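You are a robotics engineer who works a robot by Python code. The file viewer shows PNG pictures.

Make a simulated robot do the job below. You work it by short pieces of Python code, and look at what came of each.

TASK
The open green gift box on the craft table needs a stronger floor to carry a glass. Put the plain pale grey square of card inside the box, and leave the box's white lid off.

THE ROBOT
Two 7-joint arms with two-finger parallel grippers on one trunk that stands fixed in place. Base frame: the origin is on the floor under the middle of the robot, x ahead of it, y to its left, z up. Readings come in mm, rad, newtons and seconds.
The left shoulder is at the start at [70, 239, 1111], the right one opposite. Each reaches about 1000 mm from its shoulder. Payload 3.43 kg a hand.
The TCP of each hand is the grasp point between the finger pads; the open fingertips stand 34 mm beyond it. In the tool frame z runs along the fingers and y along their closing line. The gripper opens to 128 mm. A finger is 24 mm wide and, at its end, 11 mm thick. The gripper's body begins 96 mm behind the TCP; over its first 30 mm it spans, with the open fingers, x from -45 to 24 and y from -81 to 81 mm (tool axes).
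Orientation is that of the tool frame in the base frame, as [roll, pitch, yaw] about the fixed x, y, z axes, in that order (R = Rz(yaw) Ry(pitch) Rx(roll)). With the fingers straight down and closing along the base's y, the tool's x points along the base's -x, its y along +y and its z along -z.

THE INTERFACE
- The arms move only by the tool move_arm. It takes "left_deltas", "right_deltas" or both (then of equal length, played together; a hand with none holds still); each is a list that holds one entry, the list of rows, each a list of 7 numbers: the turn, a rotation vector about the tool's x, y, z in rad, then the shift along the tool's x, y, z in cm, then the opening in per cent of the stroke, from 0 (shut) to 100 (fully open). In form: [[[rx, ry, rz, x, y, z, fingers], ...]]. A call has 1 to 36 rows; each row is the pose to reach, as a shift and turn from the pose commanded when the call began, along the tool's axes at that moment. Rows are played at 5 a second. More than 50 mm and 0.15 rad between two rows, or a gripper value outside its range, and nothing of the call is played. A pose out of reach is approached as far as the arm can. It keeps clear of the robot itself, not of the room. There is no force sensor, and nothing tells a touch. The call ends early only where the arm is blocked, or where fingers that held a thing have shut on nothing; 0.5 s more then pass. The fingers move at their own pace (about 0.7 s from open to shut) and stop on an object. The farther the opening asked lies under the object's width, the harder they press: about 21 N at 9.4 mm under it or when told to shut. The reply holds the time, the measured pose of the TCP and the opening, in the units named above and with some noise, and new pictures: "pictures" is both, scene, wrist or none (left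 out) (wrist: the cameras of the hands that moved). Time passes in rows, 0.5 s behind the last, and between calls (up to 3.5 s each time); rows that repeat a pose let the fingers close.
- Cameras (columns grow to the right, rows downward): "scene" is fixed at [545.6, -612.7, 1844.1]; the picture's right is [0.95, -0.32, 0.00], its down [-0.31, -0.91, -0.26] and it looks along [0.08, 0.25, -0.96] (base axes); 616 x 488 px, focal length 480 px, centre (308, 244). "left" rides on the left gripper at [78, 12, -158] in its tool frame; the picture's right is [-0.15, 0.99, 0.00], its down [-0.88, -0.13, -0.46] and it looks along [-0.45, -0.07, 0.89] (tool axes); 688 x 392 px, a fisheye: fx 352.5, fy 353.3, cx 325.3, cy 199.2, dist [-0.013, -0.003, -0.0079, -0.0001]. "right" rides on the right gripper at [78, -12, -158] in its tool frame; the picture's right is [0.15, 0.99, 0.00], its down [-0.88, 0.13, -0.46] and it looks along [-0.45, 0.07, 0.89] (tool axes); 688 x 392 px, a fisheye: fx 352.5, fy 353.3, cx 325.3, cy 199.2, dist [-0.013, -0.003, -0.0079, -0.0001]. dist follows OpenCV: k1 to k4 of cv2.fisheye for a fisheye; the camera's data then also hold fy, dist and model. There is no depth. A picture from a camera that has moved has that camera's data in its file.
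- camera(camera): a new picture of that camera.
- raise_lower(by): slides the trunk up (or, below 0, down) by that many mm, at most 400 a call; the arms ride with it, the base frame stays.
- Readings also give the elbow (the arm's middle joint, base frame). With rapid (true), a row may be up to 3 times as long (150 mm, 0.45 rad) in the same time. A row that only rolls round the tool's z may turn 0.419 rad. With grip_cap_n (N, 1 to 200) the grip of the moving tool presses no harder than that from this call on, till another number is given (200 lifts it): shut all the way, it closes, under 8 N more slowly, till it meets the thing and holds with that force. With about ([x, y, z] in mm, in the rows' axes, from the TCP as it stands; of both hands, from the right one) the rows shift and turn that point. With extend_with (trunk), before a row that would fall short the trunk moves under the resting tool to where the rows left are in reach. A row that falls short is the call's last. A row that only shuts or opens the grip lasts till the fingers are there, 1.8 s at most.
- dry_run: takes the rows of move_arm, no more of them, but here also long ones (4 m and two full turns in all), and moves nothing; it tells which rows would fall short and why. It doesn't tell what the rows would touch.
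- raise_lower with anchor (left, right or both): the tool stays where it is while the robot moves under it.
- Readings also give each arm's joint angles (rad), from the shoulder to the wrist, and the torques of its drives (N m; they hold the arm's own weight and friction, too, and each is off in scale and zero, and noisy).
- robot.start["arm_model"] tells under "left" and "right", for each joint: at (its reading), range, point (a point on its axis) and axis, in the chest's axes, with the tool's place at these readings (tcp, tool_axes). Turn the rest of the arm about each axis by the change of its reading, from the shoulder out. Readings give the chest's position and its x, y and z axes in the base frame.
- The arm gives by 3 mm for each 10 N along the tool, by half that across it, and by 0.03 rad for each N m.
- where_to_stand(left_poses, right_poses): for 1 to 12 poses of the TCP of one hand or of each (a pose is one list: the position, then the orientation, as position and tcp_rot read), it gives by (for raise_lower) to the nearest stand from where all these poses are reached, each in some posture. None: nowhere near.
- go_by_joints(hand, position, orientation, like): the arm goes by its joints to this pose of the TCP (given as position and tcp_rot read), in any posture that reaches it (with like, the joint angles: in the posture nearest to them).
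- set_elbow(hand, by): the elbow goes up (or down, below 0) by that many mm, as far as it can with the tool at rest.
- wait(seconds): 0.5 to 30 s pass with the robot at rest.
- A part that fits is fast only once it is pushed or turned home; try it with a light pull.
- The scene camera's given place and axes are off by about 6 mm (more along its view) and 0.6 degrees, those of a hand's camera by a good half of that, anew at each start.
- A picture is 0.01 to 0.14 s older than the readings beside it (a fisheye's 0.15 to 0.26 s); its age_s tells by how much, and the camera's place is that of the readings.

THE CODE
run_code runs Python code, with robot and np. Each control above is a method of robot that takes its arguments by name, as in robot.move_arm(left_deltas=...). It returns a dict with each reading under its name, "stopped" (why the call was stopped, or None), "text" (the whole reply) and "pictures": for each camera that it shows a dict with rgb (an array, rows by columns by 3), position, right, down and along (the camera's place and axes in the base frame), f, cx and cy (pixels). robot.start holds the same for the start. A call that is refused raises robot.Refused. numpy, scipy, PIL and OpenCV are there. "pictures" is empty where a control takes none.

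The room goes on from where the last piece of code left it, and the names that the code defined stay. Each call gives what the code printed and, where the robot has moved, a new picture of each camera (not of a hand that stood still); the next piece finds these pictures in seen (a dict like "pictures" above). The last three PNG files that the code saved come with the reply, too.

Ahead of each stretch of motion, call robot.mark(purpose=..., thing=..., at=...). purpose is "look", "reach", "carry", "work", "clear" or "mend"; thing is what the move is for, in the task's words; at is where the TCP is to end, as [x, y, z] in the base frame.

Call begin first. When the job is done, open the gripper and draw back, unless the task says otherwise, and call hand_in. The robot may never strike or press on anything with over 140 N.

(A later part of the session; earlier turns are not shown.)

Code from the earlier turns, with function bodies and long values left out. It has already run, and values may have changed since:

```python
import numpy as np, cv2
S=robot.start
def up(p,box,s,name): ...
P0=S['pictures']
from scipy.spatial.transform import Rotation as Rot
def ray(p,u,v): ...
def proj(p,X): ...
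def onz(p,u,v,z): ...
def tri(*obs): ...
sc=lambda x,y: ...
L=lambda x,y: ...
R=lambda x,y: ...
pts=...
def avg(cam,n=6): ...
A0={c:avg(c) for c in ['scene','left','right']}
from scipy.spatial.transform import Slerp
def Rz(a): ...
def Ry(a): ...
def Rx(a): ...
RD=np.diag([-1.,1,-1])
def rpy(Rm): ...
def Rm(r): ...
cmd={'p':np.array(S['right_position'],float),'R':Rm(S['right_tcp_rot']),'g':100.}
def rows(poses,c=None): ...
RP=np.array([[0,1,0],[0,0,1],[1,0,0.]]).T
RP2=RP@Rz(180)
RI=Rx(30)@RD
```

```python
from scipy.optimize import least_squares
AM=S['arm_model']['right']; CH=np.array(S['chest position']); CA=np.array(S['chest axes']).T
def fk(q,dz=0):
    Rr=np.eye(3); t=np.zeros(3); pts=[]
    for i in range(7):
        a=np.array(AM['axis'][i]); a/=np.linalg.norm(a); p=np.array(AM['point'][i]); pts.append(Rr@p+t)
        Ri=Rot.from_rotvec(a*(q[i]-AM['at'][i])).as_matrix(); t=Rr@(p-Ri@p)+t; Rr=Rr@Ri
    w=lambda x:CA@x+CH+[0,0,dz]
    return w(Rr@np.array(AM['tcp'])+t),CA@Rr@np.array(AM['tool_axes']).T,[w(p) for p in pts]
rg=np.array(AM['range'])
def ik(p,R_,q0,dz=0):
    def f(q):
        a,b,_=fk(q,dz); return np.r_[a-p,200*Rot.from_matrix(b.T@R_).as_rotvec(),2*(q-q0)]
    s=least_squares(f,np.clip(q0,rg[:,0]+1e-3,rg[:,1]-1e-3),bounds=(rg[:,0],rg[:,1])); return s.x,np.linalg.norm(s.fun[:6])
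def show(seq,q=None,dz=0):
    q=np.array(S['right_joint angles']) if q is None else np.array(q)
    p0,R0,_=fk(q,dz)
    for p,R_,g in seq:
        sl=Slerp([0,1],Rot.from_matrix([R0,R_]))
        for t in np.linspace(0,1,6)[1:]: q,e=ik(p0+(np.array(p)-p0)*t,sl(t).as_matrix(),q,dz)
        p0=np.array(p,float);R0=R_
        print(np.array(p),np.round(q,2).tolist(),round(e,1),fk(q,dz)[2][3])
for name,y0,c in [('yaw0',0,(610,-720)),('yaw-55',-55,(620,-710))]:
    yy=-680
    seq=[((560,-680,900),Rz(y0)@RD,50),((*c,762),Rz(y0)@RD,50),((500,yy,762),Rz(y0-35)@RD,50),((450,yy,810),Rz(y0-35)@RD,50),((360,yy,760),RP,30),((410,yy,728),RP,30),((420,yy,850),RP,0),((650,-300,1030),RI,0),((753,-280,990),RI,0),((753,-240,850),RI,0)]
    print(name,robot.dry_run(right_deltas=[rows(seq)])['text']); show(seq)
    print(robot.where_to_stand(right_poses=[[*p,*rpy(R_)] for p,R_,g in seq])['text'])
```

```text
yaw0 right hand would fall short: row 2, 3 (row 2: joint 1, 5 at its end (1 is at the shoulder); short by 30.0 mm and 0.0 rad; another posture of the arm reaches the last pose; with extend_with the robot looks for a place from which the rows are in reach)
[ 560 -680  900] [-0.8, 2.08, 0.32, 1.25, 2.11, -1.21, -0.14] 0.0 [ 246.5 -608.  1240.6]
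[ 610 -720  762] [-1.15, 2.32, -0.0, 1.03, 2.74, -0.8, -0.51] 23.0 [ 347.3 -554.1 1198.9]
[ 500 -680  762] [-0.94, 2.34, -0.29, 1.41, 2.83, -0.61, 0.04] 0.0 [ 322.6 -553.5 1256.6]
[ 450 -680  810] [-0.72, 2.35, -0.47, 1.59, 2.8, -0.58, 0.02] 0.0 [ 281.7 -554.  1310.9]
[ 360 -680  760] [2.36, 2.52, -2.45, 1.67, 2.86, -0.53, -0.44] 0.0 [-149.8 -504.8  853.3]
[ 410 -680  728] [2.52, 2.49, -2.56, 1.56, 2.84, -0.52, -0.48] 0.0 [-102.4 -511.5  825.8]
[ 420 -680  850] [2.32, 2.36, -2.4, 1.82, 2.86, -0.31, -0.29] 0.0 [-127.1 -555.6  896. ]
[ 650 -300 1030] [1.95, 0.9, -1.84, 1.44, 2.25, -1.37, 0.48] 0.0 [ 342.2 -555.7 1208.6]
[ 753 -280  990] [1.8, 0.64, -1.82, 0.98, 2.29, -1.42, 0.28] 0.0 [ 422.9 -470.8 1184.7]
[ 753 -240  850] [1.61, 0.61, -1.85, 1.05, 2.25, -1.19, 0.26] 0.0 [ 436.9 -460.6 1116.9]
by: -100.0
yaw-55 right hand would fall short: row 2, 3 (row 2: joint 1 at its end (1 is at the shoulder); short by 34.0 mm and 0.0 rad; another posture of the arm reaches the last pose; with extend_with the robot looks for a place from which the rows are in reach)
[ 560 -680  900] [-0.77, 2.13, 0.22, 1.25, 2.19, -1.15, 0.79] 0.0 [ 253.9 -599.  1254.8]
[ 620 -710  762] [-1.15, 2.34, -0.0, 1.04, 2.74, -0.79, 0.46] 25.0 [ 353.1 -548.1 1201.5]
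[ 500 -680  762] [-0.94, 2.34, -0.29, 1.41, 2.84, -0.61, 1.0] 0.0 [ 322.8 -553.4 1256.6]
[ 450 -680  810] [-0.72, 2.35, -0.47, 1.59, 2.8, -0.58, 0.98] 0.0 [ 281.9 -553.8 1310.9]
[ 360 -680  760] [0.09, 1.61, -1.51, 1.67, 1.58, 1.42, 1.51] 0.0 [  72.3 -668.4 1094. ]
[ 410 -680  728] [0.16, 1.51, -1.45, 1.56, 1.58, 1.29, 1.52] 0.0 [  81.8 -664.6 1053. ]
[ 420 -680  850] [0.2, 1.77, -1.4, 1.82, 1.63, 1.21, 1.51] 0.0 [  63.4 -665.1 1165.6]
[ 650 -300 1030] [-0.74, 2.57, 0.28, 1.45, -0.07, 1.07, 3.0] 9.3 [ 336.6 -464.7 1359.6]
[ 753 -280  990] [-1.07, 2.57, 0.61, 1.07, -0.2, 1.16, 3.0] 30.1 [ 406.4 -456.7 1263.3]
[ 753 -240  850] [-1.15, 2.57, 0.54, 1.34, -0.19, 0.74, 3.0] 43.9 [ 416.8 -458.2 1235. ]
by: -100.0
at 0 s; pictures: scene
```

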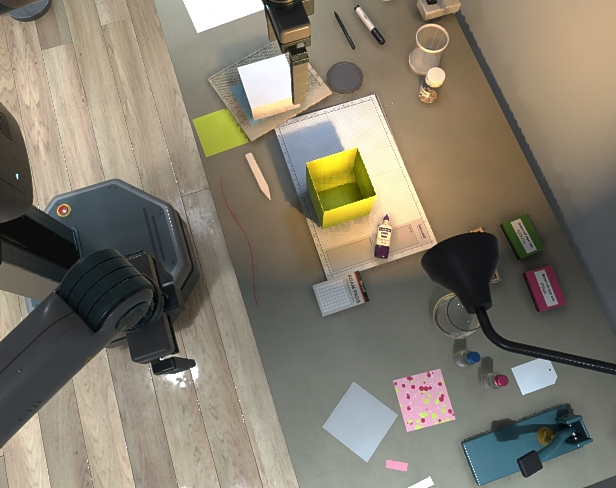

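```python
q00=np.array(S['right_joint angles'])
for y0,c in [(-55,(617,-722)),(0,(622,-735)),(35,(628,-739))]:
  for qs in ([1.2,1.2,-1.5,1,1.7,-1.3,0.5],[1.7,1.2,-1.6,1,2.2,-1.3,0.5]):
    q,e=ik(np.array([*c,900.]),Rz(y0)@RD,np.array(qs)); print('yaw',y0,np.round(q,2).tolist(),round(e,2))
    print('  path',[fk(q00+(q-q00)*t)[0].round().tolist() for t in np.linspace(0,1,7)])
    yy=-690
    seq=[((*c,900),Rz(y0)@RD,50),((*c,762),Rz(y0)@RD,50),((500,yy,762),Rz(y0-35)@RD,50),((450,yy,810),Rz(y0-35)@RD,50),((360,yy,760),RP,30),((410,yy,728),RP,30),((420,yy,850),RP,0),((650,-300,1030),RI,0),((753,-280,990),RI,0),((753,-240,850),RI,0)]
    show(seq,q)
```

```text
yaw -55 [1.59, 1.07, -1.51, 0.8, 1.53, -1.63, 0.69] 0.02
  path [[374.0, -458.0, 1126.0], [399.0, -561.0, 1106.0], [423.0, -642.0, 1047.0], [460.0, -688.0, 969.0], [510.0, -704.0, 903.0], [565.0, -708.0, 873.0], [617.0, -722.0, 900.0]]
[ 617 -722  900] [1.59, 1.07, -1.51, 0.8, 1.53, -1.63, 0.69] 0.0 [ 302.3 -599.6 1117.2]
[ 617 -722  762] [1.34, 1.03, -1.51, 0.72, 1.6, -1.39, 0.65] 0.0 [ 311.5 -589.4 1056.7]
[ 500 -690  762] [1.29, 1.39, -1.54, 1.38, 1.57, -1.32, 1.56] 0.0 [ 174.3 -654.5 1081.4]
[ 450 -690  810] [1.34, 1.53, -1.51, 1.56, 1.56, -1.41, 1.6] 0.0 [ 117.3 -665.9 1101.5]
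[ 360 -690  760] [1.23, 1.64, -2.57, 1.64, 1.52, 1.34, 1.54] 0.1 [  48.  -667.7 1088.9]
[ 410 -690  728] [1.16, 1.46, -2.56, 1.53, 1.66, 1.41, 1.55] 0.0 [ 115.8 -663.1 1060.1]
[ 420 -690  850] [1.27, 1.84, -2.19, 1.79, 1.42, 0.9, 1.56] 0.0 [ -20.  -659.4 1118. ]
[ 650 -300 1030] [-0.74, 2.57, 0.28, 1.45, -0.07, 1.07, 3.0] 9.3 [ 336.6 -464.7 1359.6]
[ 753 -280  990] [-1.07, 2.57, 0.61, 1.07, -0.2, 1.16, 3.0] 30.1 [ 406.4 -456.7 1263.3]
[ 753 -240  850] [-1.15, 2.57, 0.54, 1.34, -0.19, 0.74, 3.0] 43.9 [ 416.8 -458.2 1235. ]
yaw -55 [1.77, 1.06, -1.9, 0.8, 1.75, -1.52, 0.68] 0.01
  path [[374.0, -458.0, 1126.0], [394.0, -558.0, 1094.0], [418.0, -630.0, 1021.0], [458.0, -664.0, 935.0], [511.0, -672.0, 869.0], [567.0, -684.0, 849.0], [617.0, -722.0, 900.0]]
[ 617 -722  900] [1.77, 1.06, -1.9, 0.8, 1.75, -1.52, 0.68] 0.0 [ 302.7 -597.7 1146.1]
[ 617 -722  762] [1.5, 1.02, -1.89, 0.72, 1.84, -1.29, 0.63] 0.0 [ 318.3 -587.6 1082.2]
[ 500 -690  762] [1.61, 1.38, -1.95, 1.38, 1.64, -1.25, 1.56] 0.0 [ 180.8 -653.8 1103.4]
[ 450 -690  810] [1.71, 1.53, -1.89, 1.56, 1.58, -1.39, 1.6] 0.0 [ 118.3 -665.8 1107.1]
[ 360 -690  760] [2.43, 2.57, -2.39, 1.64, 2.66, -0.59, -0.27] 0.1 [-139.8 -491.1  832. ]
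[ 410 -690  728] [2.58, 2.54, -2.5, 1.53, 2.63, -0.58, -0.31] 0.0 [ -92.3 -497.2  807.2]
[ 420 -690  850] [2.37, 2.39, -2.37, 1.79, 2.68, -0.35, -0.12] 0.0 [-121.7 -548.8  881.6]
[ 650 -300 1030] [2.01, 0.89, -1.95, 1.44, 2.31, -1.33, 0.45] 0.0 [ 339.8 -552.4 1224.5]
[ 753 -280  990] [1.84, 0.63, -1.92, 0.98, 2.36, -1.39, 0.25] 0.0 [ 422.1 -468.  1196.3]
[ 753 -240  850] [1.65, 0.6, -1.94, 1.05, 2.32, -1.16, 0.23] 0.0 [ 438.4 -457.2 1129. ]
yaw 0 [1.6, 1.03, -1.54, 0.68, 1.53, -1.62, -0.35] 0.06
  path [[374.0, -458.0, 1126.0], [402.0, -565.0, 1106.0], [428.0, -651.0, 1044.0], [466.0, -698.0, 961.0], [517.0, -714.0, 892.0], [572.0, -719.0, 865.0], [622.0, -735.0, 900.0]]
[ 622 -735  900] [1.6, 1.03, -1.54, 0.68, 1.53, -1.62, -0.35] 0.0 [ 317.1 -589.5 1119.9]
[ 622 -735  762] [1.35, 0.98, -1.52, 0.59, 1.61, -1.4, -0.4] 0.0 [ 328.6 -576.7 1054.9]
[ 500 -690  762] [1.3, 1.39, -1.55, 1.38, 1.57, -1.32, 0.6] 0.0 [ 174.4 -654.5 1082.1]
[ 450 -690  810] [1.35, 1.53, -1.52, 1.56, 1.56, -1.41, 0.64] 0.0 [ 117.3 -665.9 1101.7]
[ 360 -690  760] [2.43, 2.57, -2.39, 1.64, 2.66, -0.59, -0.28] 0.0 [-139.9 -491.1  832.1]
[ 410 -690  728] [2.58, 2.54, -2.5, 1.53, 2.63, -0.58, -0.31] 0.0 [ -92.4 -497.3  807.3]
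[ 420 -690  850] [2.37, 2.39, -2.37, 1.79, 2.68, -0.35, -0.12] 0.0 [-121.7 -548.8  881.7]
[ 650 -300 1030] [2.01, 0.89, -1.95, 1.44, 2.31, -1.33, 0.45] 0.0 [ 339.8 -552.4 1224.4]
[ 753 -280  990] [1.84, 0.63, -1.92, 0.98, 2.36, -1.39, 0.25] 0.0 [ 422.1 -468.  1196.2]
[ 753 -240  850] [1.65, 0.6, -1.94, 1.05, 2.32, -1.16, 0.23] 0.0 [ 438.4 -457.3 1128.9]
yaw 0 [1.74, 1.02, -1.88, 0.68, 1.76, -1.53, -0.35] 0.06
  path [[374.0, -458.0, 1126.0], [397.0, -562.0, 1095.0], [423.0, -639.0, 1019.0], [464.0, -674.0, 929.0], [516.0, -684.0, 860.0], [573.0, -697.0, 842.0], [622.0, -735.0, 900.0]]
[ 622 -735  900] [1.74, 1.02, -1.88, 0.68, 1.76, -1.53, -0.36] 0.0 [ 317.5 -587.9 1142.7]
[ 622 -735  762] [1.47, 0.97, -1.86, 0.59, 1.85, -1.32, -0.41] 0.0 [ 333.6 -575.4 1073.6]
[ 500 -690  762] [1.59, 1.38, -1.92, 1.38, 1.64, -1.25, 0.6] 0.0 [ 180.2 -653.9 1101.9]
[ 450 -690  810] [1.68, 1.53, -1.87, 1.56, 1.58, -1.39, 0.64] 0.0 [ 118.2 -665.8 1106.7]
[ 360 -690  760] [2.43, 2.57, -2.39, 1.64, 2.66, -0.59, -0.27] 0.1 [-139.8 -491.1  832.1]
[ 410 -690  728] [2.58, 2.54, -2.5, 1.53, 2.63, -0.58, -0.31] 0.0 [ -92.3 -497.2  807.3]
[ 420 -690  850] [2.37, 2.39, -2.37, 1.79, 2.68, -0.35, -0.12] 0.0 [-121.7 -548.8  881.7]
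[ 650 -300 1030] [2.01, 0.89, -1.95, 1.44, 2.31, -1.33, 0.45] 0.0 [ 339.8 -552.4 1224.4]
[ 753 -280  990] [1.84, 0.63, -1.92, 0.98, 2.36, -1.39, 0.25] 0.0 [ 422.1 -468.  1196.2]
[ 753 -240  850] [1.65, 0.6, -1.94, 1.05, 2.32, -1.16, 0.23] 0.0 [ 438.4 -457.3 1128.9]
yaw 35 [1.61, 0.99, -1.55, 0.6, 1.54, -1.62, -1.0] 0.11
  path [[374.0, -458.0, 1126.0], [405.0, -568.0, 1106.0], [432.0, -656.0, 1040.0], [471.0, -704.0, 954.0], [523.0, -718.0, 884.0], [579.0, -722.0, 858.0], [628.0, -739.0, 900.0]]
[ 628 -739  900] [1.61, 0.99, -1.55, 0.6, 1.54, -1.62, -1.0] 0.0 [ 329.8 -580.2 1121.5]
[ 628 -739  762] [1.36, 0.93, -1.53, 0.49, 1.62, -1.4, -1.07] 0.0 [ 343.8 -564.1 1053.1]
[ 500 -690  762] [1.31, 1.39, -1.56, 1.38, 1.57, -1.32, -0.01] 0.0 [ 174.5 -654.5 1082.5]
[ 450 -690  810] [1.36, 1.53, -1.53, 1.56, 1.56, -1.41, 0.03] 0.0 [ 117.3 -665.9 1101.8]
[ 360 -690  760] [2.39, 2.53, -2.42, 1.64, 2.79, -0.56, -0.38] 0.0 [-144.  -502.5  846.1]
[ 410 -690  728] [2.54, 2.5, -2.54, 1.53, 2.76, -0.55, -0.41] 0.0 [ -96.5 -508.9  819.9]
[ 420 -690  850] [2.34, 2.36, -2.39, 1.79, 2.82, -0.34, -0.24] 0.0 [-123.5 -556.   893.4]
[ 650 -300 1030] [1.97, 0.9, -1.88, 1.44, 2.28, -1.36, 0.47] 0.0 [ 341.3 -554.6 1214.4]
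[ 753 -280  990] [1.81, 0.64, -1.86, 0.98, 2.31, -1.41, 0.27] 0.0 [ 422.6 -469.9 1188.9]
[ 753 -240  850] [1.63, 0.61, -1.88, 1.05, 2.27, -1.18, 0.25] 0.0 [ 437.4 -459.5 1121.3]
yaw 35 [1.72, 0.99, -1.87, 0.6, 1.76, -1.54, -1.01] 0.1
  path [[374.0, -458.0, 1126.0], [400.0, -565.0, 1095.0], [427.0, -644.0, 1016.0], [468.0, -680.0, 923.0], [521.0, -689.0, 852.0], [578.0, -702.0, 836.0], [628.0, -739.0, 900.0]]
[ 628 -739  900] [1.72, 0.98, -1.87, 0.6, 1.76, -1.54, -1.01] 0.0 [ 330.2 -578.7 1140.4]
[ 628 -739  762] [1.45, 0.93, -1.83, 0.49, 1.86, -1.34, -1.08] 0.0 [ 347.5 -563.1 1067.1]
[ 500 -690  762] [1.58, 1.38, -1.9, 1.38, 1.64, -1.25, -0.01] 0.0 [ 179.9 -654.  1101. ]
[ 450 -690  810] [1.67, 1.53, -1.85, 1.56, 1.58, -1.39, 0.03] 0.0 [ 118.1 -665.8 1106.5]
[ 360 -690  760] [2.43, 2.57, -2.39, 1.64, 2.66, -0.59, -0.28] 0.0 [-139.9 -491.1  832.1]
[ 410 -690  728] [2.58, 2.54, -2.5, 1.53, 2.63, -0.58, -0.31] 0.0 [ -92.4 -497.3  807.3]
[ 420 -690  850] [2.37, 2.39, -2.37, 1.79, 2.68, -0.35, -0.12] 0.0 [-121.7 -548.8  881.7]
[ 650 -300 1030] [2.01, 0.89, -1.95, 1.44, 2.31, -1.33, 0.45] 0.0 [ 339.8 -552.4 1224.4]
[ 753 -280  990] [1.84, 0.63, -1.92, 0.98, 2.36, -1.39, 0.25] 0.0 [ 422.1 -468.  1196.2]
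[ 753 -240  850] [1.65, 0.6, -1.94, 1.05, 2.32, -1.16, 0.23] 0.0 [ 438.4 -457.3 1128.9]
at 0 s; pictures: none, as the robot has not moved
```

```python
rng=np.random.default_rng(0)
def ik2(p,R_,q0,dz=0):
    mid=rg.mean(1); hw=(rg[:,1]-rg[:,0])/2
    def f(q):
        a,b,_=fk(q,dz); return np.r_[a-p,200*Rot.from_matrix(b.T@R_).as_rotvec(),1.5*((q-mid)/hw)**3]
    s=least_squares(f,q0,bounds=(rg[:,0],rg[:,1]),max_nfev=80); return s.x,np.linalg.norm(s.fun[:6]),s.cost
for yy,yaw in [(-560,0),(-680,0),(-600,-15)]:
    out=[]
    for i in range(14):
        q,e,c=ik2(np.array([410,yy,728.]),Rz(yaw)@RP,rng.uniform(rg[:,0],rg[:,1]))
        if e<1 and not any(np.abs(q-o[1]).max()<.3 for o in out): out.append((c,q))
    print(yy,yaw,robot.where_to_stand(right_poses=[[410,yy,728,*rpy(Rz(yaw)@RP)],[360,yy,728,*rpy(Rz(yaw)@RP)]])['text'])
    for c,q in sorted(out,key=lambda t:t[0]): print('  ',round(c,2),q.round(2).tolist(),fk(q)[2][3])
for c in [(617,-722),(610,-710)]:
    print(robot.where_to_stand(right_poses=[[*c,758,*rpy(Rz(-55)@RD)]])['text'])
```

```text
-560 0 by: 0.0
   0.16 [-0.14, 1.46, -1.13, 1.88, 1.65, 1.27, 1.15] [  72.4 -661.8 1034.1]
   0.23 [-0.35, 0.11, 0.89, 1.88, 1.76, -0.8, 0.22] [ -55.3 -312.4  705.9]
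   0.23 [-0.11, 1.46, -1.16, 1.88, -1.49, -1.28, -1.99] [  73.7 -661.9 1034.5]
   0.39 [-0.77, 0.68, 0.34, 1.88, 0.57, 0.32, 1.76] [-136.2 -517.7  855.8]
   1.14 [-0.2, 0.01, 1.05, 1.88, -1.52, 1.02, -2.89] [  -1.8 -273.8  688.2]
   1.29 [2.73, 1.7, 2.32, 1.88, 1.63, 1.22, 1.15] [  58.  -660.8 1029.2]
-680 0 by: 0.0
   0.15 [-0.15, 0.26, 1.12, 1.56, 1.74, -1.08, 0.18] [  21.1 -379.   707.2]
   0.16 [-0.08, 1.5, -1.19, 1.56, -1.58, -1.27, -1.62] [  76.  -664.5 1051.3]
   0.46 [-0.78, 0.87, 0.37, 1.56, 0.5, 0.55, 2.04] [ -97.3 -574.9  900.3]
   0.67 [-0.92, 1.29, -0.06, 1.56, -1.84, -0.98, -1.58] [  -6.  -650.7 1012.8]
   1.14 [-0.12, 0.25, 1.15, 1.56, -1.44, 1.13, -2.96] [  33.9 -373.1  703.9]
   1.26 [2.73, 1.65, 2.32, 1.56, 1.53, 1.24, 1.52] [  65.4 -664.1 1047.9]
   2.75 [2.52, 2.49, -2.57, 1.56, -0.29, 0.52, 2.66] [-102.7 -512.5  826.9]
-600 -15 by: 0.0
   0.22 [-0.39, 0.13, 0.8, 1.92, 1.64, -0.44, 0.32] [ -72.5 -316.8  712.4]
   0.25 [-0.64, 0.45, 0.48, 1.92, 0.81, 0.11, 1.4] [-135.3 -440.5  790.7]
   0.26 [-0.2, 1.43, -1.02, 1.92, 1.9, 1.37, 1.02] [  68.  -659.6 1022.6]
   0.31 [-0.13, 1.44, -1.11, 1.92, -1.23, -1.38, -2.12] [  72.3 -659.9 1024.1]
   0.5 [-0.67, 0.51, 0.43, 1.92, -2.0, -0.17, -2.05] [-137.6 -460.   805.3]
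   1.44 [2.75, 1.73, 2.34, 1.92, 1.88, 1.32, 1.0] [  54.9 -658.3 1017.7]
   1.5 [2.75, 1.73, 2.33, 1.92, -1.26, -1.33, -2.14] [  55.5 -658.4 1018. ]
by: None
by: -100.0
at 0 s; pictures: scene
```

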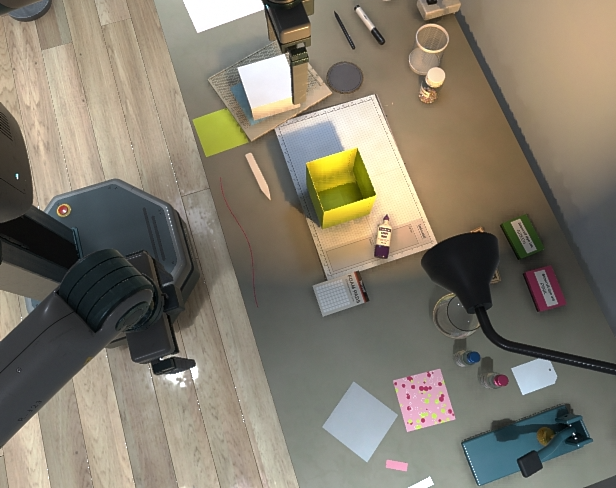

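```python
ZT=728
for y0,tilt in [(-20,20),(-20,25),(-35,25),(-20,30)]:
  for yy in (-620,-700):
    R1=Rz(y0)@Ry(-tilt)@RD; R2=Rz(-35)@R1
    off=np.array([12,0,34.])
    c1=np.array([635,-715,ZT]); c2=np.array([500,yy+15,ZT])
    seq=[(c1+[-30,20,130]-R1@off,R1,40),(c1-R1@off,R1,40),(c2-R2@off,R2,40),(c2+[-20,0,40]-R2@off,R2,40),((380,yy,760),RP,30),((380,yy,728),RP,30),((415,yy,728),RP,30),((420,yy,850),RP,0),((650,-300,1030),RI,0),((753,-280,990),RI,0),((753,-240,850),RI,0)]
    print(y0,tilt,yy,robot.dry_run(right_deltas=[rows(seq)])['text'])
print(R1[:,2].round(2).tolist())
```

```text
-20 20 -620 every row is in reach
-20 20 -700 right hand would fall short: row 9, 10, 11 (row 9: joint 2, 7 at its end (1 is at the shoulder); short by 17.0 mm and 0.052 rad; another posture of the arm reaches the last pose; with extend_with the robot looks for a place from which the rows are in reach)
-20 25 -620 every row is in reach
-20 25 -700 right hand would fall short: row 9, 10, 11 (row 9: joint 2, 7 at its end (1 is at the shoulder); short by 17.0 mm and 0.052 rad; another posture of the arm reaches the last pose; with extend_with the robot looks for a place from which the rows are in reach)
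-35 25 -620 every row is in reach
-35 25 -700 right hand would fall short: row 9, 10, 11 (row 9: joint 2, 7 at its end (1 is at the shoulder); short by 17.0 mm and 0.052 rad; another posture of the arm reaches the last pose; with extend_with the robot looks for a place from which the rows are in reach)
-20 30 -620 every row is in reach
-20 30 -700 every row is in reach
[0.47, -0.17, -0.87]
at 0 s; pictures: scene
```

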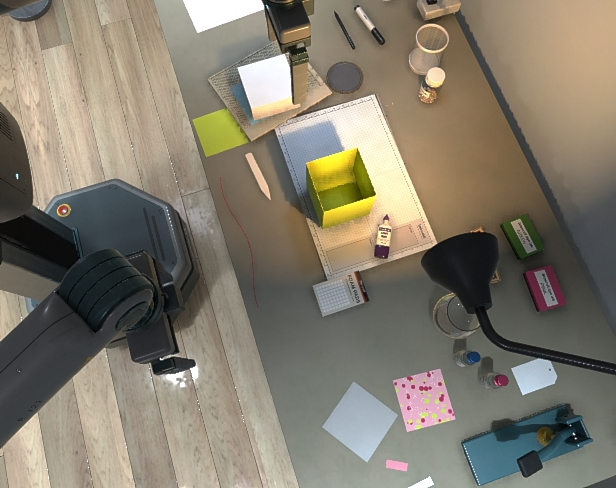

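```python
from scipy.interpolate import CubicSpline, PchipInterpolator
def path(way,step=40,astep=0.12,nmin=2,c=None):
    c=c or cmd
    W=[(c['p'],c['R'],c['g'])]+[(np.array(p,float),R_,g) for p,R_,g in way]
    d=[max(np.linalg.norm(b[0]-a[0])/step,Rot.from_matrix(a[1].T@b[1]).magnitude()/astep,1e-2) for a,b in zip(W,W[1:])]
    s=np.r_[0,np.cumsum(d)]
    fp=PchipInterpolator(s,np.array([w[0] for w in W])); fr=Slerp(s,Rot.from_matrix([w[1] for w in W]))
    n=max(nmin,int(np.ceil(s[-1]))+1)
    while True:
        w=np.ones(n); 
        if n>3: w[0]=w[-1]=.5
        t=np.minimum(np.cumsum(w)/w.sum()*s[-1],s[-1])
        out=[(fp(x),fr(x).as_matrix(),np.interp(x,s,[w_[2] for w_ in W])) for x in t]
        al=[W[0]]+out
        if all(np.linalg.norm(b[0]-a[0])<49 and Rot.from_matrix(a[1].T@b[1]).magnitude()<.148 for a,b in zip(al,al[1:])): return out
        n+=1
LOG=[]
def play(poses,**kw):
    r=robot.move_arm(right_deltas=[rows(poses)],**kw)
    cmd['p'],cmd['R'],cmd['g']=np.array(poses[-1][0],float),poses[-1][1],poses[-1][2]
    LOG.append(r); rep(r); return r
def rep(r):
    print('t',r['time_s'],'stopped',r['stopped'],'pos',r['right_position'],'err',np.array(r['right_position'])-cmd['p'],'rot err deg',np.degrees(Rot.from_matrix(Rm(r['right_tcp_rot'])@cmd['R'].T).as_rotvec()).round(2).tolist(),'gap',r['right_finger_gap'])
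    print('  q',r['right_joint angles'],'tau',r['right_joint torques'],'chest',r['chest position'])
off=np.array([12,0,34.])
R1=Rz(-20)@Ry(-20)@RD
c1=np.array([635,-718,728.])
pre=c1-R1@off-R1[:,2]*90
robot.mark(purpose='reach',thing='pale grey square of card',at=pre.tolist())
r=play(path([(pre,R1,100)])); print(r['text'])
A1={c:avg(c) for c in ['scene','right']}
up(A1['right'],(0,0,688,392),2,'a.png')
```

```text
t 3.0 stopped None pos [605.3, -708.1, 849.5] err [-0.4 -0.7  0.9] rot err deg [0.05, 0.23, 0.13] gap 128.0
  q [-0.808, 1.974, 0.309, 1.384, 1.84, -0.787, 0.37] tau [15.02, 16.19, 6.18, -3.08, -0.15, 0.38, 0.13] chest [4.3, -2.7, 1110.8]
time_s: 3.0
left_position: [682.7, -84.8, 1133.7]
left_tcp_rot: [3.14, -0.001, -3.14]
left_finger_gap: 128.0
left_joint angles: [1.827, -0.148, -1.148, 0.764, 1.473, -2.016, 0.946]
left_joint torques: [27.3, 2.96, 5.59, 2.74, 0.14, 0.25, -0.08]
left_elbow: [473.4, 147.0, 1230.7]
right_position: [605.3, -708.1, 849.5]
right_tcp_rot: [-3.141, 0.345, 2.795]
right_finger_gap: 128.0
right_joint angles: [-0.808, 1.974, 0.309, 1.384, 1.84, -0.787, 0.37]
right_joint torques: [15.02, 16.19, 6.18, -3.08, -0.15, 0.38, 0.13]
right_elbow: [221.4, -632.5, 1210.4]
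right joints allow a turn about the tool's z of: [3.142, -3.316]
trunk travel left (down, up): [-591.0, 349.0]
chest position: [4.3, -2.7, 1110.8]
chest axes: [[1.0, 0.0, -0.004], [0.0001, 1.0, 0.0027], [0.004, -0.0027, 1.0]]
scene pos sd [0.0, 0.0, 0.0] [0.0, 0.0, 0.0]
right pos sd [0.0, 0.0, 0.0] [0.0, 0.0, 0.0]
at 3 s; pictures: scene, right, a.png
```

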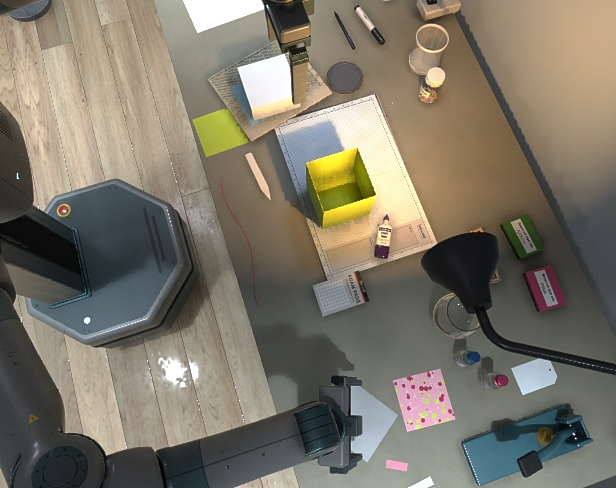

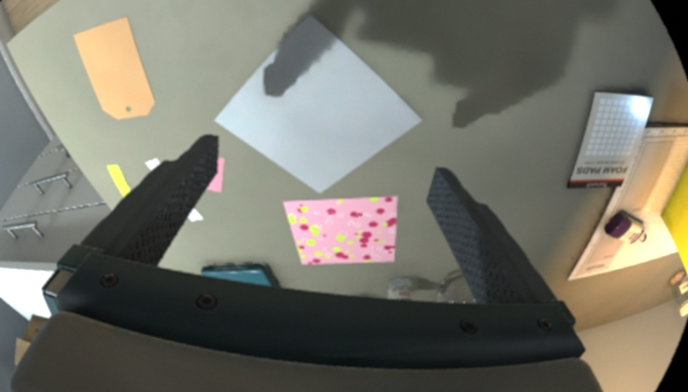

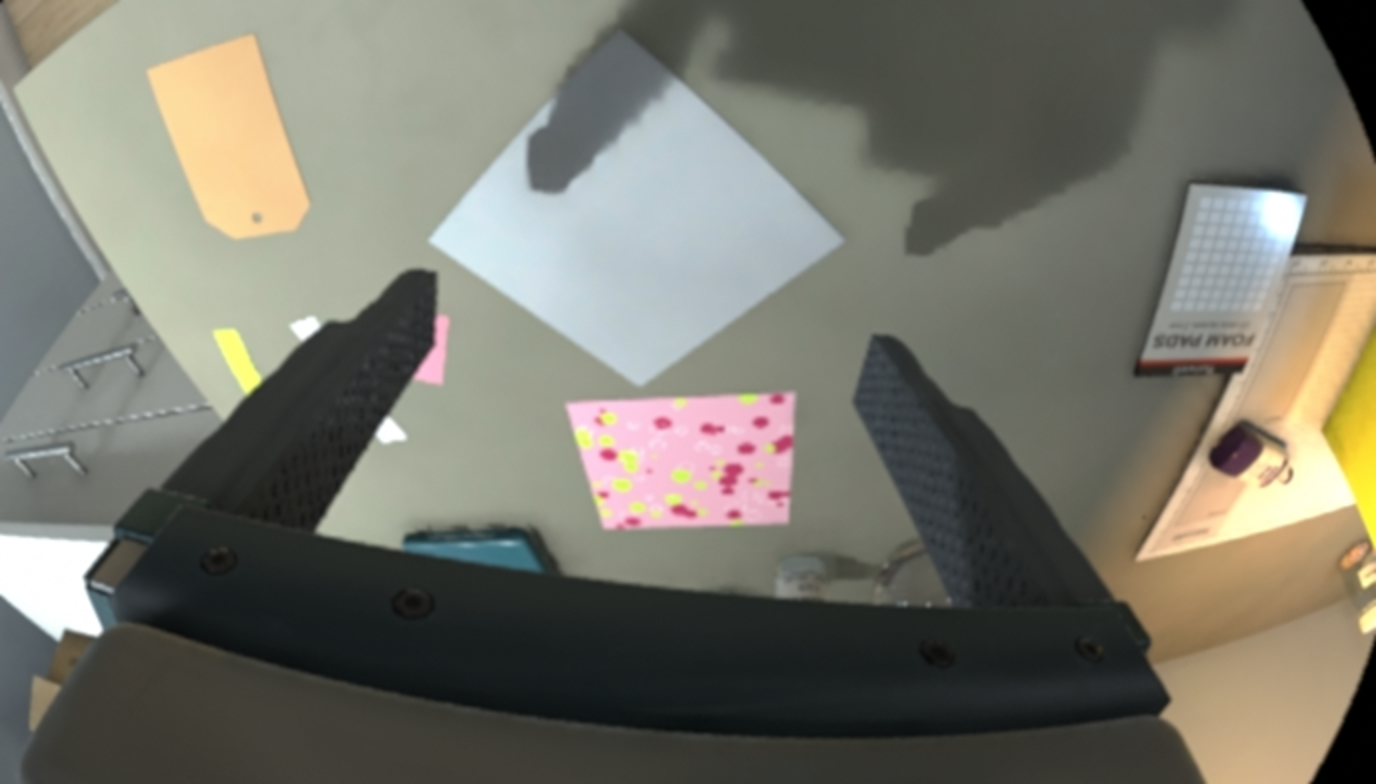

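```python
V={'s':('scene',A0['scene']),'l':('left',A0['left']),'r0':('right',A0['right']),'r1':('right',A1['right'])}
s3=lambda x,y:('s',150+(x+.5)/3-.5,(y+.5)/3-.5)
def cr(v,x0,y0,k): return lambda x,y:(v,x0+(x+.5)/k-.5,y0+(y+.5)/k-.5)
l2=cr('l',0,0,2); r0=cr('r0',0,0,2); r1=cr('r1',0,0,2); sB=cr('s',290,135,9); sC=cr('s',310,365,9); lB=cr('l',160,80,7); r04=cr('r0',150,100,4)
PT={ # name:(on table?, obs)
'cL':(1,[sC(392,145),l2(107,259),r04(219,461),r1(846,240)]),
'cN':(1,[sC(107,557),l2(50,190),r1(620,29)]),
'cR':(1,[sC(515,880),l2(22,266),r1(428,241)]),
'cF':(1,[sC(794,452),l2(78,332),r1(640,387)]),
'p1':(1,[sC(747,138),l2(120,334),r04(178,595),r1(795,392)]),
'p2':(1,[sC(875,605),l2(62,342),r1(566,403)]),
'p3':(1,[s3(916,1258),l2(91,427),r1(604,529)]),
'p4':(1,[s3(871,1106),l2(148,423),r1(789,523)]),
't1':(1,[r0(167,258),r1(147,71)]),'t2':(1,[r0(214,268),r1(254,34)]),'th':(1,[r0(189,341),r1(257,217)]),
'tc':(1,[r0(100,218),r1(14,88)]),
'y1':(1,[r0(146,381),r1(213,331)]),
'g1':(1,[s3(128,358),r0(1165,374)]),'g2':(1,[s3(169,470),r0(1090,363)]),
'w1':(1,[s3(143,99),r0(1258,461)]),'w2':(1,[l2(1140,204),r0(1200,582)]),'w3':(1,[l2(1264,189),r0(1270,574)]),'w4':(1,[l2(1252,5),r0(1325,461)]),
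'str':(1,[s3(323,922),r04(762,209),l2(238,35)]),
'foam':(0,[s3(488,857),l2(267,180),r04(724,502),r1(1306,194)]),'foam2':(0,[s3(519,949),l2(209,200),r04(558,477),r1(1190,184)]),
'bone':(0,[s3(362,600),l2(517,77)]),'matfar':(0,[s3(680,283),l2(803,435)]),
'bNL':(0,[sB(145,258),lB(706,240)]),'bNR':(0,[sB(305,692),lB(112,358)]),'bFL':(0,[sB(608,116),lB(835,838)]),
'bNRb':(0,[sB(293,845),r0(780,528)]),
}
CI={'scene':0,'left':1,'right':2}
def corr(cam,p,E):
    e=E[CI[cam]]; M=np.array([p['right'],p['down'],p['along']]).T; u_,_,vt=np.linalg.svd(M); M=u_@vt
    q=dict(p); q['position']=p['position']+M@e[:3]; M2=M@Rot.from_rotvec(e[3:]).as_matrix()
    q['right'],q['down'],q['along']=M2.T; return q
sig=np.array([[4,4,7,*np.radians([.45]*3)],[2,2,3,*np.radians([.25]*3)],[2,2,3,*np.radians([.25]*3)]])
def ba(PT,known=[]):
    names=list(PT); X0=np.array([tri(*[(V[v][1],u,w) for v,u,w in PT[n][1]])[0] for n in names])
    def f(x):
        E=x[:18].reshape(3,6)*sig; zt=x[18]; X=x[19:].reshape(-1,3); C={v:corr(c,p,E) for v,(c,p) in V.items()}
        res=[x[:18]]
        for n,X_ in zip(names,X):
            if PT[n][0]: res.append([(X_[2]-zt)/.4])
            for v,u,w in PT[n][1]: res.append((proj(C[v],X_)-(u,w))/.4)
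        for X_,(v,u,w),s_ in known: res.append((proj(C[v],X_)-(u,w))/s_)
        return np.concatenate(res)
    s=least_squares(f,np.r_[np.zeros(18),728,X0.ravel()],loss='soft_l1',f_scale=2)
    cov=np.linalg.inv(s.jac.T@s.jac); E=s.x[:18].reshape(3,6)*sig; X=dict(zip(names,s.x[19:].reshape(-1,3)))
    print('zt',s.x[18],'+-',np.sqrt(cov[18,18]),'E/sig',s.x[:18].reshape(3,6))
    C={v:corr(c,p,E) for v,(c,p) in V.items()}
    for n in names: print(n,X[n],[(proj(C[v],X[n])-(u,w)).round(1).tolist() for v,u,w in PT[n][1]])
    return E,s.x[18],X,C
E,zt,X,C=ba(PT)
d=lambda a,b:round(np.linalg.norm(X[a]-X[b]),1)
print(d('cL','cN'),d('cN','cR'),d('cR','cF'),d('cF','cL'),'box',d('bNL','bNR'),d('bNL','bFL'))
```

```text
zt 742.491076226606 +- 2.0632335820904646 E/sig [[ 0.7 -1.  -0.5  0.9 -0.3 -0.7]
 [-0.5 -0.1 -2.5 -0.7 -1.2 -0.3]
 [-0.8  0.1  0.5 -0.2 -0.1 -1.1]]
cL [ 641.8 -646.1  742.7] [[0.2, 0.3], [1.0, -1.4], [0.4, 0.1], [-0.2, 0.2]]
cN [ 545.6 -713.7  742.6] [[0.5, -0.1], [0.2, -0.5], [-0.1, -0.0]]
cR [ 613.  -810.9  742.5] [[-0.0, -0.2], [0.0, 0.8], [-0.1, -0.2]]
cF [ 709.8 -743.1  742.5] [[0.0, -0.0], [-0.2, 0.3], [0.1, -0.1]]
p1 [ 724.7 -671.8  742.1] [[-0.2, 0.3], [-0.5, -0.4], [-0.2, 0.6], [0.2, 0.2]]
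p2 [ 715.3 -781.2  742.4] [[-0.2, -0.1], [-0.2, 0.4], [-0.0, -0.1]]
p3 [ 825.  -790.9  742.6] [[0.4, 0.2], [-0.2, -0.1], [0.2, -0.3]]
p4 [ 834.  -681.4  742.6] [[-0.2, 0.0], [0.4, 0.2], [-0.1, -0.1]]
t1 [ 497.7 -903.8  742.5] [[0.0, -0.3], [0.1, 0.1]]
t2 [ 505.5 -844.8  742.4] [[0.5, 0.7], [-0.3, -0.1]]
th [ 581.  -885.8  742.5] [[0.0, -0.3], [0.1, 0.1]]
tc [ 462.1 -996.7  742.5] [[-0.4, 0.4], [0.1, -0.2]]
y1 [ 634.4 -955.6  742.5] [[-0.0, -0.2], [0.1, 0.1]]
g1 [467.4  95.7 742.4] [[-0.1, 0.2], [0.2, 0.2]]
g2 [473.9 -16.6 742.5] [[-0.0, -0.1], [-0.1, -0.0]]
w1 [547.6 348.4 742.5] [[0.0, -0.2], [-0.2, -0.2]]
w2 [746.2 368.1 742.5] [[0.2, -0.3], [-0.5, 0.3]]
w3 [731.2 563.  742.6] [[-0.1, 0.4], [0.2, -0.6]]
w4 [530.  547.1 742.5] [[-0.1, 0.0], [0.3, 0.1]]
str [ 487.5 -420.8  742.3] [[-0.1, -0.6], [0.3, -0.3], [-0.9, 0.5]]
foam [ 623.1 -415.6  749.8] [[-0.1, 0.2], [0.2, -0.2], [-0.1, 0.4], [0.0, -0.1]]
foam2 [ 623.9 -489.6  743.3] [[0.1, 0.1], [0.0, -0.1], [0.1, -0.3], [0.0, 0.2]]
bone [ 593.2 -180.5  745.7] [[-0.1, 0.0], [0.0, 0.1]]
matfar [943.3  15.1 741.5] [[-0.3, 0.4], [0.2, 0.3]]
bNL [ 688.8 -171.7  871.2] [[0.3, -0.1], [-0.0, -0.2]]
bNR [ 688.6 -291.7  872.2] [[-0.1, 0.0], [0.0, 0.1]]
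bFL [ 809.5 -171.9  872.4] [[0.1, -0.1], [-0.0, -0.1]]
bNRb [ 688.9 -291.3  753.6] [[-0.2, -0.5], [-0.4, -0.1]]
117.6 118.3 118.2 118.4 box 120.0 120.7
at 3 s; pictures: none, as the robot has not moved
```

```python
cc=np.mean([X[k] for k in ['cL','cN','cR','cF']],0); u=(X['cL']-X['cN']+X['cF']-X['cR']); u[2]=0; u/=np.linalg.norm(u); v=np.cross([0,0,1],u)
ang=np.degrees(np.arctan2(u[1],u[0])); print(cc,ang)
c1=cc+21*u+8*v; c1[2]=752
G=40 # 51 mm
for sg in (-1,1):
    for k in (25.6,36.6):
        t=c1+sg*k*R1[:,1]-cc; print('tip in card frame',round(t@u,1),round(t@v,1))
tgt=c1-R1@off
print(robot.dry_run(right_deltas=[rows([(tgt,R1,G),(tgt-[0,0,15],R1,G)])])['text'])
robot.mark(purpose='reach',thing='pale grey square of card',at=tgt.tolist())
r=play(path([(tgt,R1,G)],step=22))
A2={c:avg(c) for c in ['scene','right']}
up(A2['right'],(120,0,560,330),3,'a.png')
```

```text
[ 627.5 -728.5  742.6] 35.01752903951821
tip in card frame 0.0 -6.7
tip in card frame -9.0 -13.0
tip in card frame 42.0 22.7
tip in card frame 51.0 29.0
every row is in reach
t 5.3 stopped None pos [637.7, -708.9, 789.5] err [-2.1  0.8  1.4] rot err deg [-0.07, -0.28, 0.1] gap 51.7
  q [-1.089, 2.053, 0.422, 1.237, 1.958, -0.658, 0.3] tau [17.71, 10.52, 4.87, -4.29, -0.08, 0.3, 0.2] chest [4.5, -2.7, 1110.8]
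scene pos sd [0.0, 0.0, 0.0] [0.0, 0.0, 0.0]
right pos sd [0.0, 0.0, 0.0] [0.0, 0.0, 0.0]
at 5 s; pictures: scene, right, a.png
```

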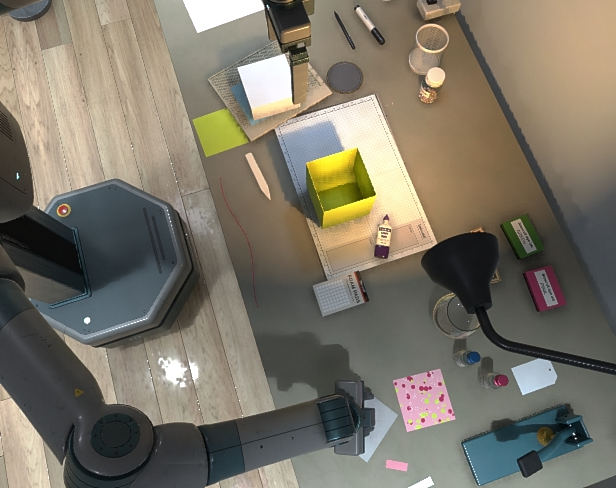

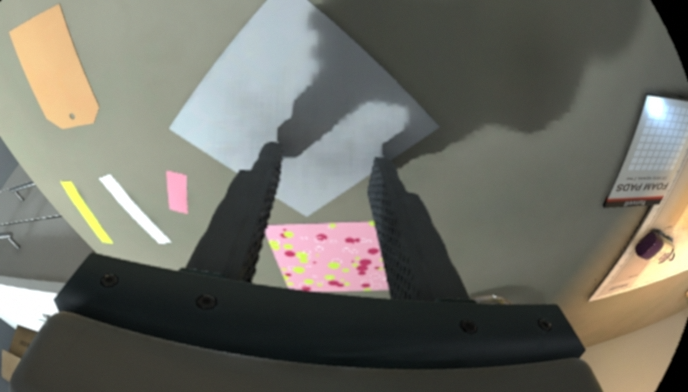

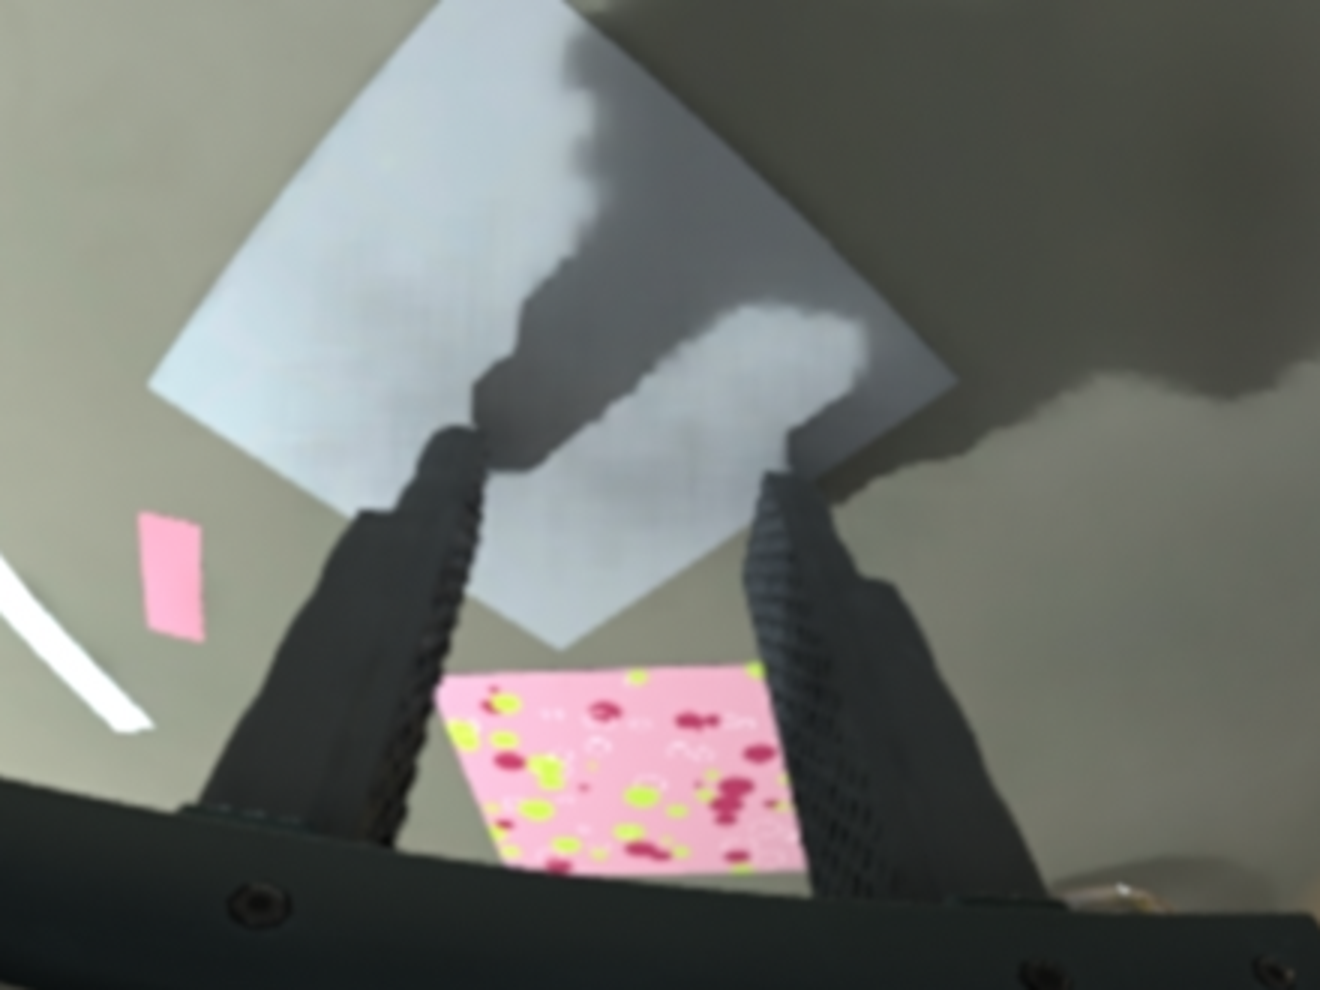

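```python
V['r2']=('right',A2['right']); r23=cr('r2',120,0,3); r21=cr('r2',0,0,1)
PT['cL'][1].append(r23(962,381)); PT['cR'][1].append(r23(145,385)); PT['cF'][1].append(r23(560,653))
PT['t1'][1].append(r21(9,33)); PT['t2'][1].append(r21(58.5,4)); PT['th'][1].append(r21(72,116))
PT['d1']=(1,[r23(605,711),r1(662,423),sC(890,389)]); PT['d2']=(1,[r23(759,753),r1(746,448),sC(842,187)]); PT['d3']=(1,[r23(510,761),r1(608,454),s3(819,1261)])
PT.pop('d1'); PT['d1']=(1,[r23(605,711),r1(662,423),sC(890,389)])
E,zt,X,C=ba(PT)
print(d('cL','cN'),d('cN','cR'),d('cR','cF'),d('cF','cL'),'box',d('bNL','bNR'),d('bNL','bFL'))
rr=robot.camera(camera='right'); print(rr['text'])
```

```text
zt 744.7523349944737 +- 2.1432330272688573 E/sig [[ 0.8 -0.6 -0.6  1.  -1.  -0.7]
 [-1.3 -1.2 -3.8  0.3 -0.9 -0.7]
 [-1.4  0.4 -0.8  1.4  0.6 -1.5]]
cL [ 636.4 -645.   745.1] [[0.0, 0.0], [1.2, -1.6], [0.7, 0.1], [0.4, -0.9], [-0.9, 0.9]]
cN [ 541.4 -713.4  744.9] [[0.9, -0.1], [0.4, -0.2], [-0.1, -0.1]]
cR [ 607.6 -810.1  744.8] [[-0.2, -0.2], [0.0, 0.6], [-0.6, -1.5], [0.4, 0.5]]
cF [ 704.5 -742.   744.7] [[0.0, -0.1], [-0.2, 0.2], [0.0, -0.5], [-0.0, 0.3]]
p1 [ 719.5 -670.9  744.4] [[-0.1, 0.2], [-0.5, -0.4], [-0.3, 0.8], [0.2, 0.1]]
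p2 [ 710.3 -780.   744.7] [[-0.1, -0.3], [-0.2, 0.4], [-0.1, -0.1]]
p3 [ 819.3 -789.2  744.8] [[0.3, 0.0], [-0.3, -0.2], [0.1, -0.1]]
p4 [ 828.1 -680.2  744.7] [[-0.3, -0.1], [0.2, 0.1], [-0.2, 0.1]]
t1 [ 493.6 -904.1  745. ] [[-0.1, -0.3], [-0.4, -0.2], [0.7, 0.3]]
t2 [ 500.7 -845.3  744.9] [[0.3, 0.4], [-1.2, -1.1], [0.7, 0.5]]
th [ 576.5 -885.1  744.8] [[0.0, -0.4], [-0.2, -0.5], [0.3, 0.6]]
tc [ 458.8 -997.2  744.7] [[-0.5, 0.5], [0.1, -0.3]]
y1 [ 630.4 -954.2  744.7] [[0.0, -0.0], [-0.0, 0.0]]
g1 [460.9  96.3 744.7] [[-0.1, 0.2], [0.1, 0.2]]
g2 [467.6 -16.2 744.8] [[-0.0, -0.1], [-0.1, -0.0]]
w1 [540.5 349.3 744.8] [[-0.1, -0.1], [-0.3, -0.1]]
w2 [738.8 368.2 744.7] [[0.2, -0.5], [-0.5, 0.6]]
w3 [723.4 563.5 744.8] [[-0.1, 0.3], [0.2, -0.4]]
w4 [522.2 548.3 744.7] [[-0.1, -0.0], [0.2, 0.1]]
str [ 482.1 -421.   744.6] [[-0.0, -0.5], [0.3, -0.4], [-0.6, 0.5]]
foam [ 617.6 -415.5  753.1] [[0.0, 0.1], [0.1, -0.1], [-0.1, 0.8], [0.0, -0.3]]
foam2 [ 618.5 -489.4  746.4] [[0.2, 0.1], [-0.1, 0.0], [0.1, -0.0], [0.0, -0.1]]
bone [ 587.1 -180.8  748.9] [[-0.1, 0.0], [0.0, 0.1]]
matfar [936.6  15.4 743.1] [[-0.3, 0.4], [0.2, 0.3]]
bNL [ 683.2 -172.   873.6] [[0.3, -0.1], [-0.0, -0.2]]
bNR [ 683.2 -291.9  874.4] [[-0.1, 0.0], [0.0, 0.1]]
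bFL [ 803.9 -171.9  874.2] [[0.1, -0.1], [-0.0, -0.1]]
bNRb [ 683.1 -291.   755.1] [[-0.2, -0.5], [-0.4, -0.1]]
d2 [ 753.8 -697.4  745. ] [[-0.0, 0.2], [0.5, -1.3], [8.3, 1.5]]
d3 [ 750.6 -768.8  744.4] [[-0.4, 1.1], [0.4, -0.4], [-0.5, 0.0]]
d1 [ 730.7 -736.4  744.5] [[-0.2, 1.1], [0.4, -0.6], [-0.4, 0.3]]
117.1 117.2 118.4 118.6 box 119.9 120.6
taken
at 5 s; pictures: none, as the robot has not moved
```

```python
PT['d2']=(1,PT['d2'][1][:2])
def ba(PT,known=[],verbose=True,ps=0.7,rs=0.15):
    names=list(PT); X0=np.array([tri(*[(V[v][1],u,w) for v,u,w in PT[n][1]])[0] for n in names]); vs=list(V); nv=len(vs)
    sv=np.array([ps]*3+[np.radians(rs)]*3)
    def cams(x):
        E=x[:18].reshape(3,6)*sig; N=x[19:19+6*nv].reshape(nv,6)*sv
        return E,{v:corr(V[v][0],V[v][1],E+(N[i] if V[v][0]!='scene' else 0)) for i,v in enumerate(vs)}
    def f(x):
        E,C=cams(x); zt=x[18]; X=x[19+6*nv:].reshape(-1,3)
        res=[x[:18],x[19:19+6*nv]]
        for n,X_ in zip(names,X):
            if PT[n][0]: res.append([(X_[2]-zt)/.4])
            for v,u,w in PT[n][1]: res.append((proj(C[v],X_)-(u,w))/.4)
        for X_,(v,u,w),s_ in known: res.append((proj(C[v],X_)-(u,w))/s_)
        return np.concatenate(res)
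    s=least_squares(f,np.r_[np.zeros(18),740,np.zeros(6*nv),X0.ravel()],loss='soft_l1',f_scale=2.5)
    cov=np.linalg.inv(s.jac.T@s.jac); E,C=cams(s.x); X=dict(zip(names,s.x[19+6*nv:].reshape(-1,3)))
    print('zt',s.x[18],'+-',np.sqrt(cov[18,18]),'cost',s.cost,'E/sig',s.x[:18].reshape(3,6),'N',s.x[19:19+6*nv].reshape(nv,6))
    if verbose:
      for n in names: print(n,X[n],[(proj(C[v],X[n])-(u,w)).round(1).tolist() for v,u,w in PT[n][1]])
    return E,s.x[18],X,C
E,zt,X,C=ba(PT)
print(d('cL','cN'),d('cN','cR'),d('cR','cF'),d('cF','cL'),'box',d('bNL','bNR'),d('bNL','bFL'))
def camtool(p,r):
    R_=Rm(r['right_tcp_rot']); return R_.T@(p['position']-r['right_position']),(R_.T@p['along']).round(4).tolist(),(R_.T@p['right']).round(4).tolist()
print(camtool(P0['right'],S));print(camtool(A0['right'],S));print(camtool(A1['right'],LOG[0]));print(camtool(A2['right'],LOG[1]))
print(rr.keys())
```

```text
zt 740.9737316581497 +- 2.4896568540702035 cost 48.230034292548154 E/sig [[ 0.7 -1.  -0.   1.  -0.3 -0.4]
 [-0.5 -0.1 -1.8 -0.5 -0.9  0.1]
 [-0.3 -0.   1.2 -0.1 -0.1 -0.5]] N [[-0.   0.   0.   0.   0.   0. ]
 [-0.2 -0.  -0.3 -0.3 -0.5  0.1]
 [ 0.2  0.3  0.4 -0.2 -0.1 -0.5]
 [-0.2 -0.4 -1.2  1.   0.4 -0.2]
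 [-0.   0.   1.  -0.8 -0.4  0.4]]
cL [ 641.9 -644.6  741.4] [[0.3, 0.1], [1.1, -1.3], [0.4, 0.0], [0.1, 0.1], [-0.3, 0.0]]
cN [ 545.6 -712.3  741.1] [[0.6, -0.0], [0.2, -0.4], [-0.0, -0.1]]
cR [ 612.4 -809.4  741.1] [[-0.0, -0.2], [-0.0, 0.8], [-0.3, -0.5], [0.2, 0.2]]
cF [ 709.6 -742.   741.1] [[0.2, 0.0], [-0.3, 0.4], [-0.1, 0.1], [0.2, -0.4]]
p1 [ 724.5 -670.6  740.6] [[-0.1, 0.2], [-0.5, -0.4], [-0.2, 0.5], [0.2, 0.2]]
p2 [ 714.7 -779.8  740.9] [[-0.2, -0.2], [-0.2, 0.4], [-0.0, -0.1]]
p3 [ 824.2 -789.5  741. ] [[0.3, 0.1], [-0.1, -0.2], [0.2, -0.1]]
p4 [ 833.4 -680.3  741.1] [[-0.2, -0.0], [0.4, 0.1], [-0.2, -0.0]]
t1 [ 497.8 -902.1  741. ] [[-0.0, -0.2], [0.1, 0.3], [-0.1, -0.2]]
t2 [ 505.4 -843.4  740.9] [[0.4, 0.6], [-0.4, -0.1], [0.1, -0.0]]
th [ 580.7 -883.9  741. ] [[0.1, -0.4], [0.2, 0.1], [-0.1, 0.1]]
tc [ 462.1 -994.6  741. ] [[-0.4, 0.4], [0.1, -0.2]]
y1 [ 633.9 -953.5  741. ] [[0.1, -0.4], [0.0, 0.2]]
g1 [468.9  96.7 740.9] [[-0.1, 0.2], [0.2, 0.2]]
g2 [475.1 -15.5 741. ] [[-0.0, -0.1], [-0.1, -0.0]]
w1 [549.5 349.3 741. ] [[-0.0, -0.1], [-0.2, -0.1]]
w2 [747.9 368.6 741. ] [[0.3, -0.3], [-0.6, 0.3]]
w3 [733.3 563.7 741. ] [[-0.1, 0.4], [0.2, -0.6]]
w4 [532.  548.1 741. ] [[-0.1, 0.0], [0.3, 0.1]]
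str [ 488.1 -419.5  740.8] [[-0.0, -0.6], [0.3, -0.4], [-0.8, 0.5]]
foam [ 623.3 -414.6  749.1] [[-0.1, 0.1], [0.1, -0.2], [-0.1, 0.5], [-0.0, -0.1]]
foam2 [ 624.  -488.4  742.4] [[0.1, 0.0], [-0.0, -0.1], [0.1, -0.3], [0.0, 0.1]]
bone [ 593.9 -179.9  744.9] [[-0.1, 0.0], [0.0, 0.1]]
matfar [944.   14.8 740.5] [[-0.3, 0.4], [0.2, 0.3]]
bNL [ 689.4 -171.4  870.2] [[0.3, -0.1], [-0.0, -0.2]]
bNR [ 689.  -291.2  871. ] [[-0.1, 0.1], [0.0, 0.1]]
bFL [ 810.  -171.8  871.2] [[0.1, -0.1], [-0.0, -0.1]]
bNRb [ 689.3 -290.6  752.6] [[-0.2, -0.5], [-0.4, -0.1]]
d2 [ 760.9 -698.1  741. ] [[0.0, 0.0], [-0.0, -0.0]]
d3 [ 755.7 -769.1  740.8] [[-0.1, 0.2], [0.2, 0.0], [-0.3, 0.2]]
d1 [ 735.8 -736.5  740.8] [[0.0, 0.2], [0.2, -0.1], [-0.2, 0.4]]
117.7 117.8 118.3 118.6 box 119.8 120.6
(array([  78.6,  -11.3, -159.3]), [-0.452, 0.0665, 0.8896], [0.1457, 0.9893, -0.0])
(array([  78.6,  -11.3, -159.3]), [-0.452, 0.0665, 0.8896], [0.1457, 0.9893, -0.0])
(array([  77.4,  -10.8, -158.2]), [-0.45, 0.0637, 0.8907], [0.1449, 0.9895, 0.0025])
(array([  76.8,  -11.6, -158.1]), [-0.4497, 0.0675, 0.8906], [0.1462, 0.9893, -0.0012])
dict_keys(['stopped', 'text', 'taken', 'pictures'])
at 5 s; pictures: none, as the robot has not moved
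```

```python
c1b=c1.copy(); c1b[2]=738.5; c1b[:2]-=2*u[:2]
tgt=c1b-R1@off
robot.mark(purpose='reach',thing='pale grey square of card',at=tgt.tolist())
r=play(path([(tgt,R1,G)],step=5))
A3={c:avg(c) for c in ['right']}
up(A3['right'],(220,80,460,240),5,'a.png')
print(A3['right']['position']-A2['right']['position'])
```

```text
t 6.5 stopped None pos [635.1, -710.2, 777.5] err [-3.1  0.7  2.9] rot err deg [-0.18, -0.24, 0.05] gap 51.7
  q [-1.121, 2.054, 0.428, 1.232, 1.962, -0.635, 0.298] tau [16.0, 10.65, 4.79, -3.79, 0.16, 0.25, 0.12] chest [4.4, -2.6, 1110.8]
right pos sd [0.0, 0.0, 0.0] [0.0, 0.0, 0.0]
[ -1.9   0.  -11.8]
at 7 s; pictures: scene, right, a.png
```

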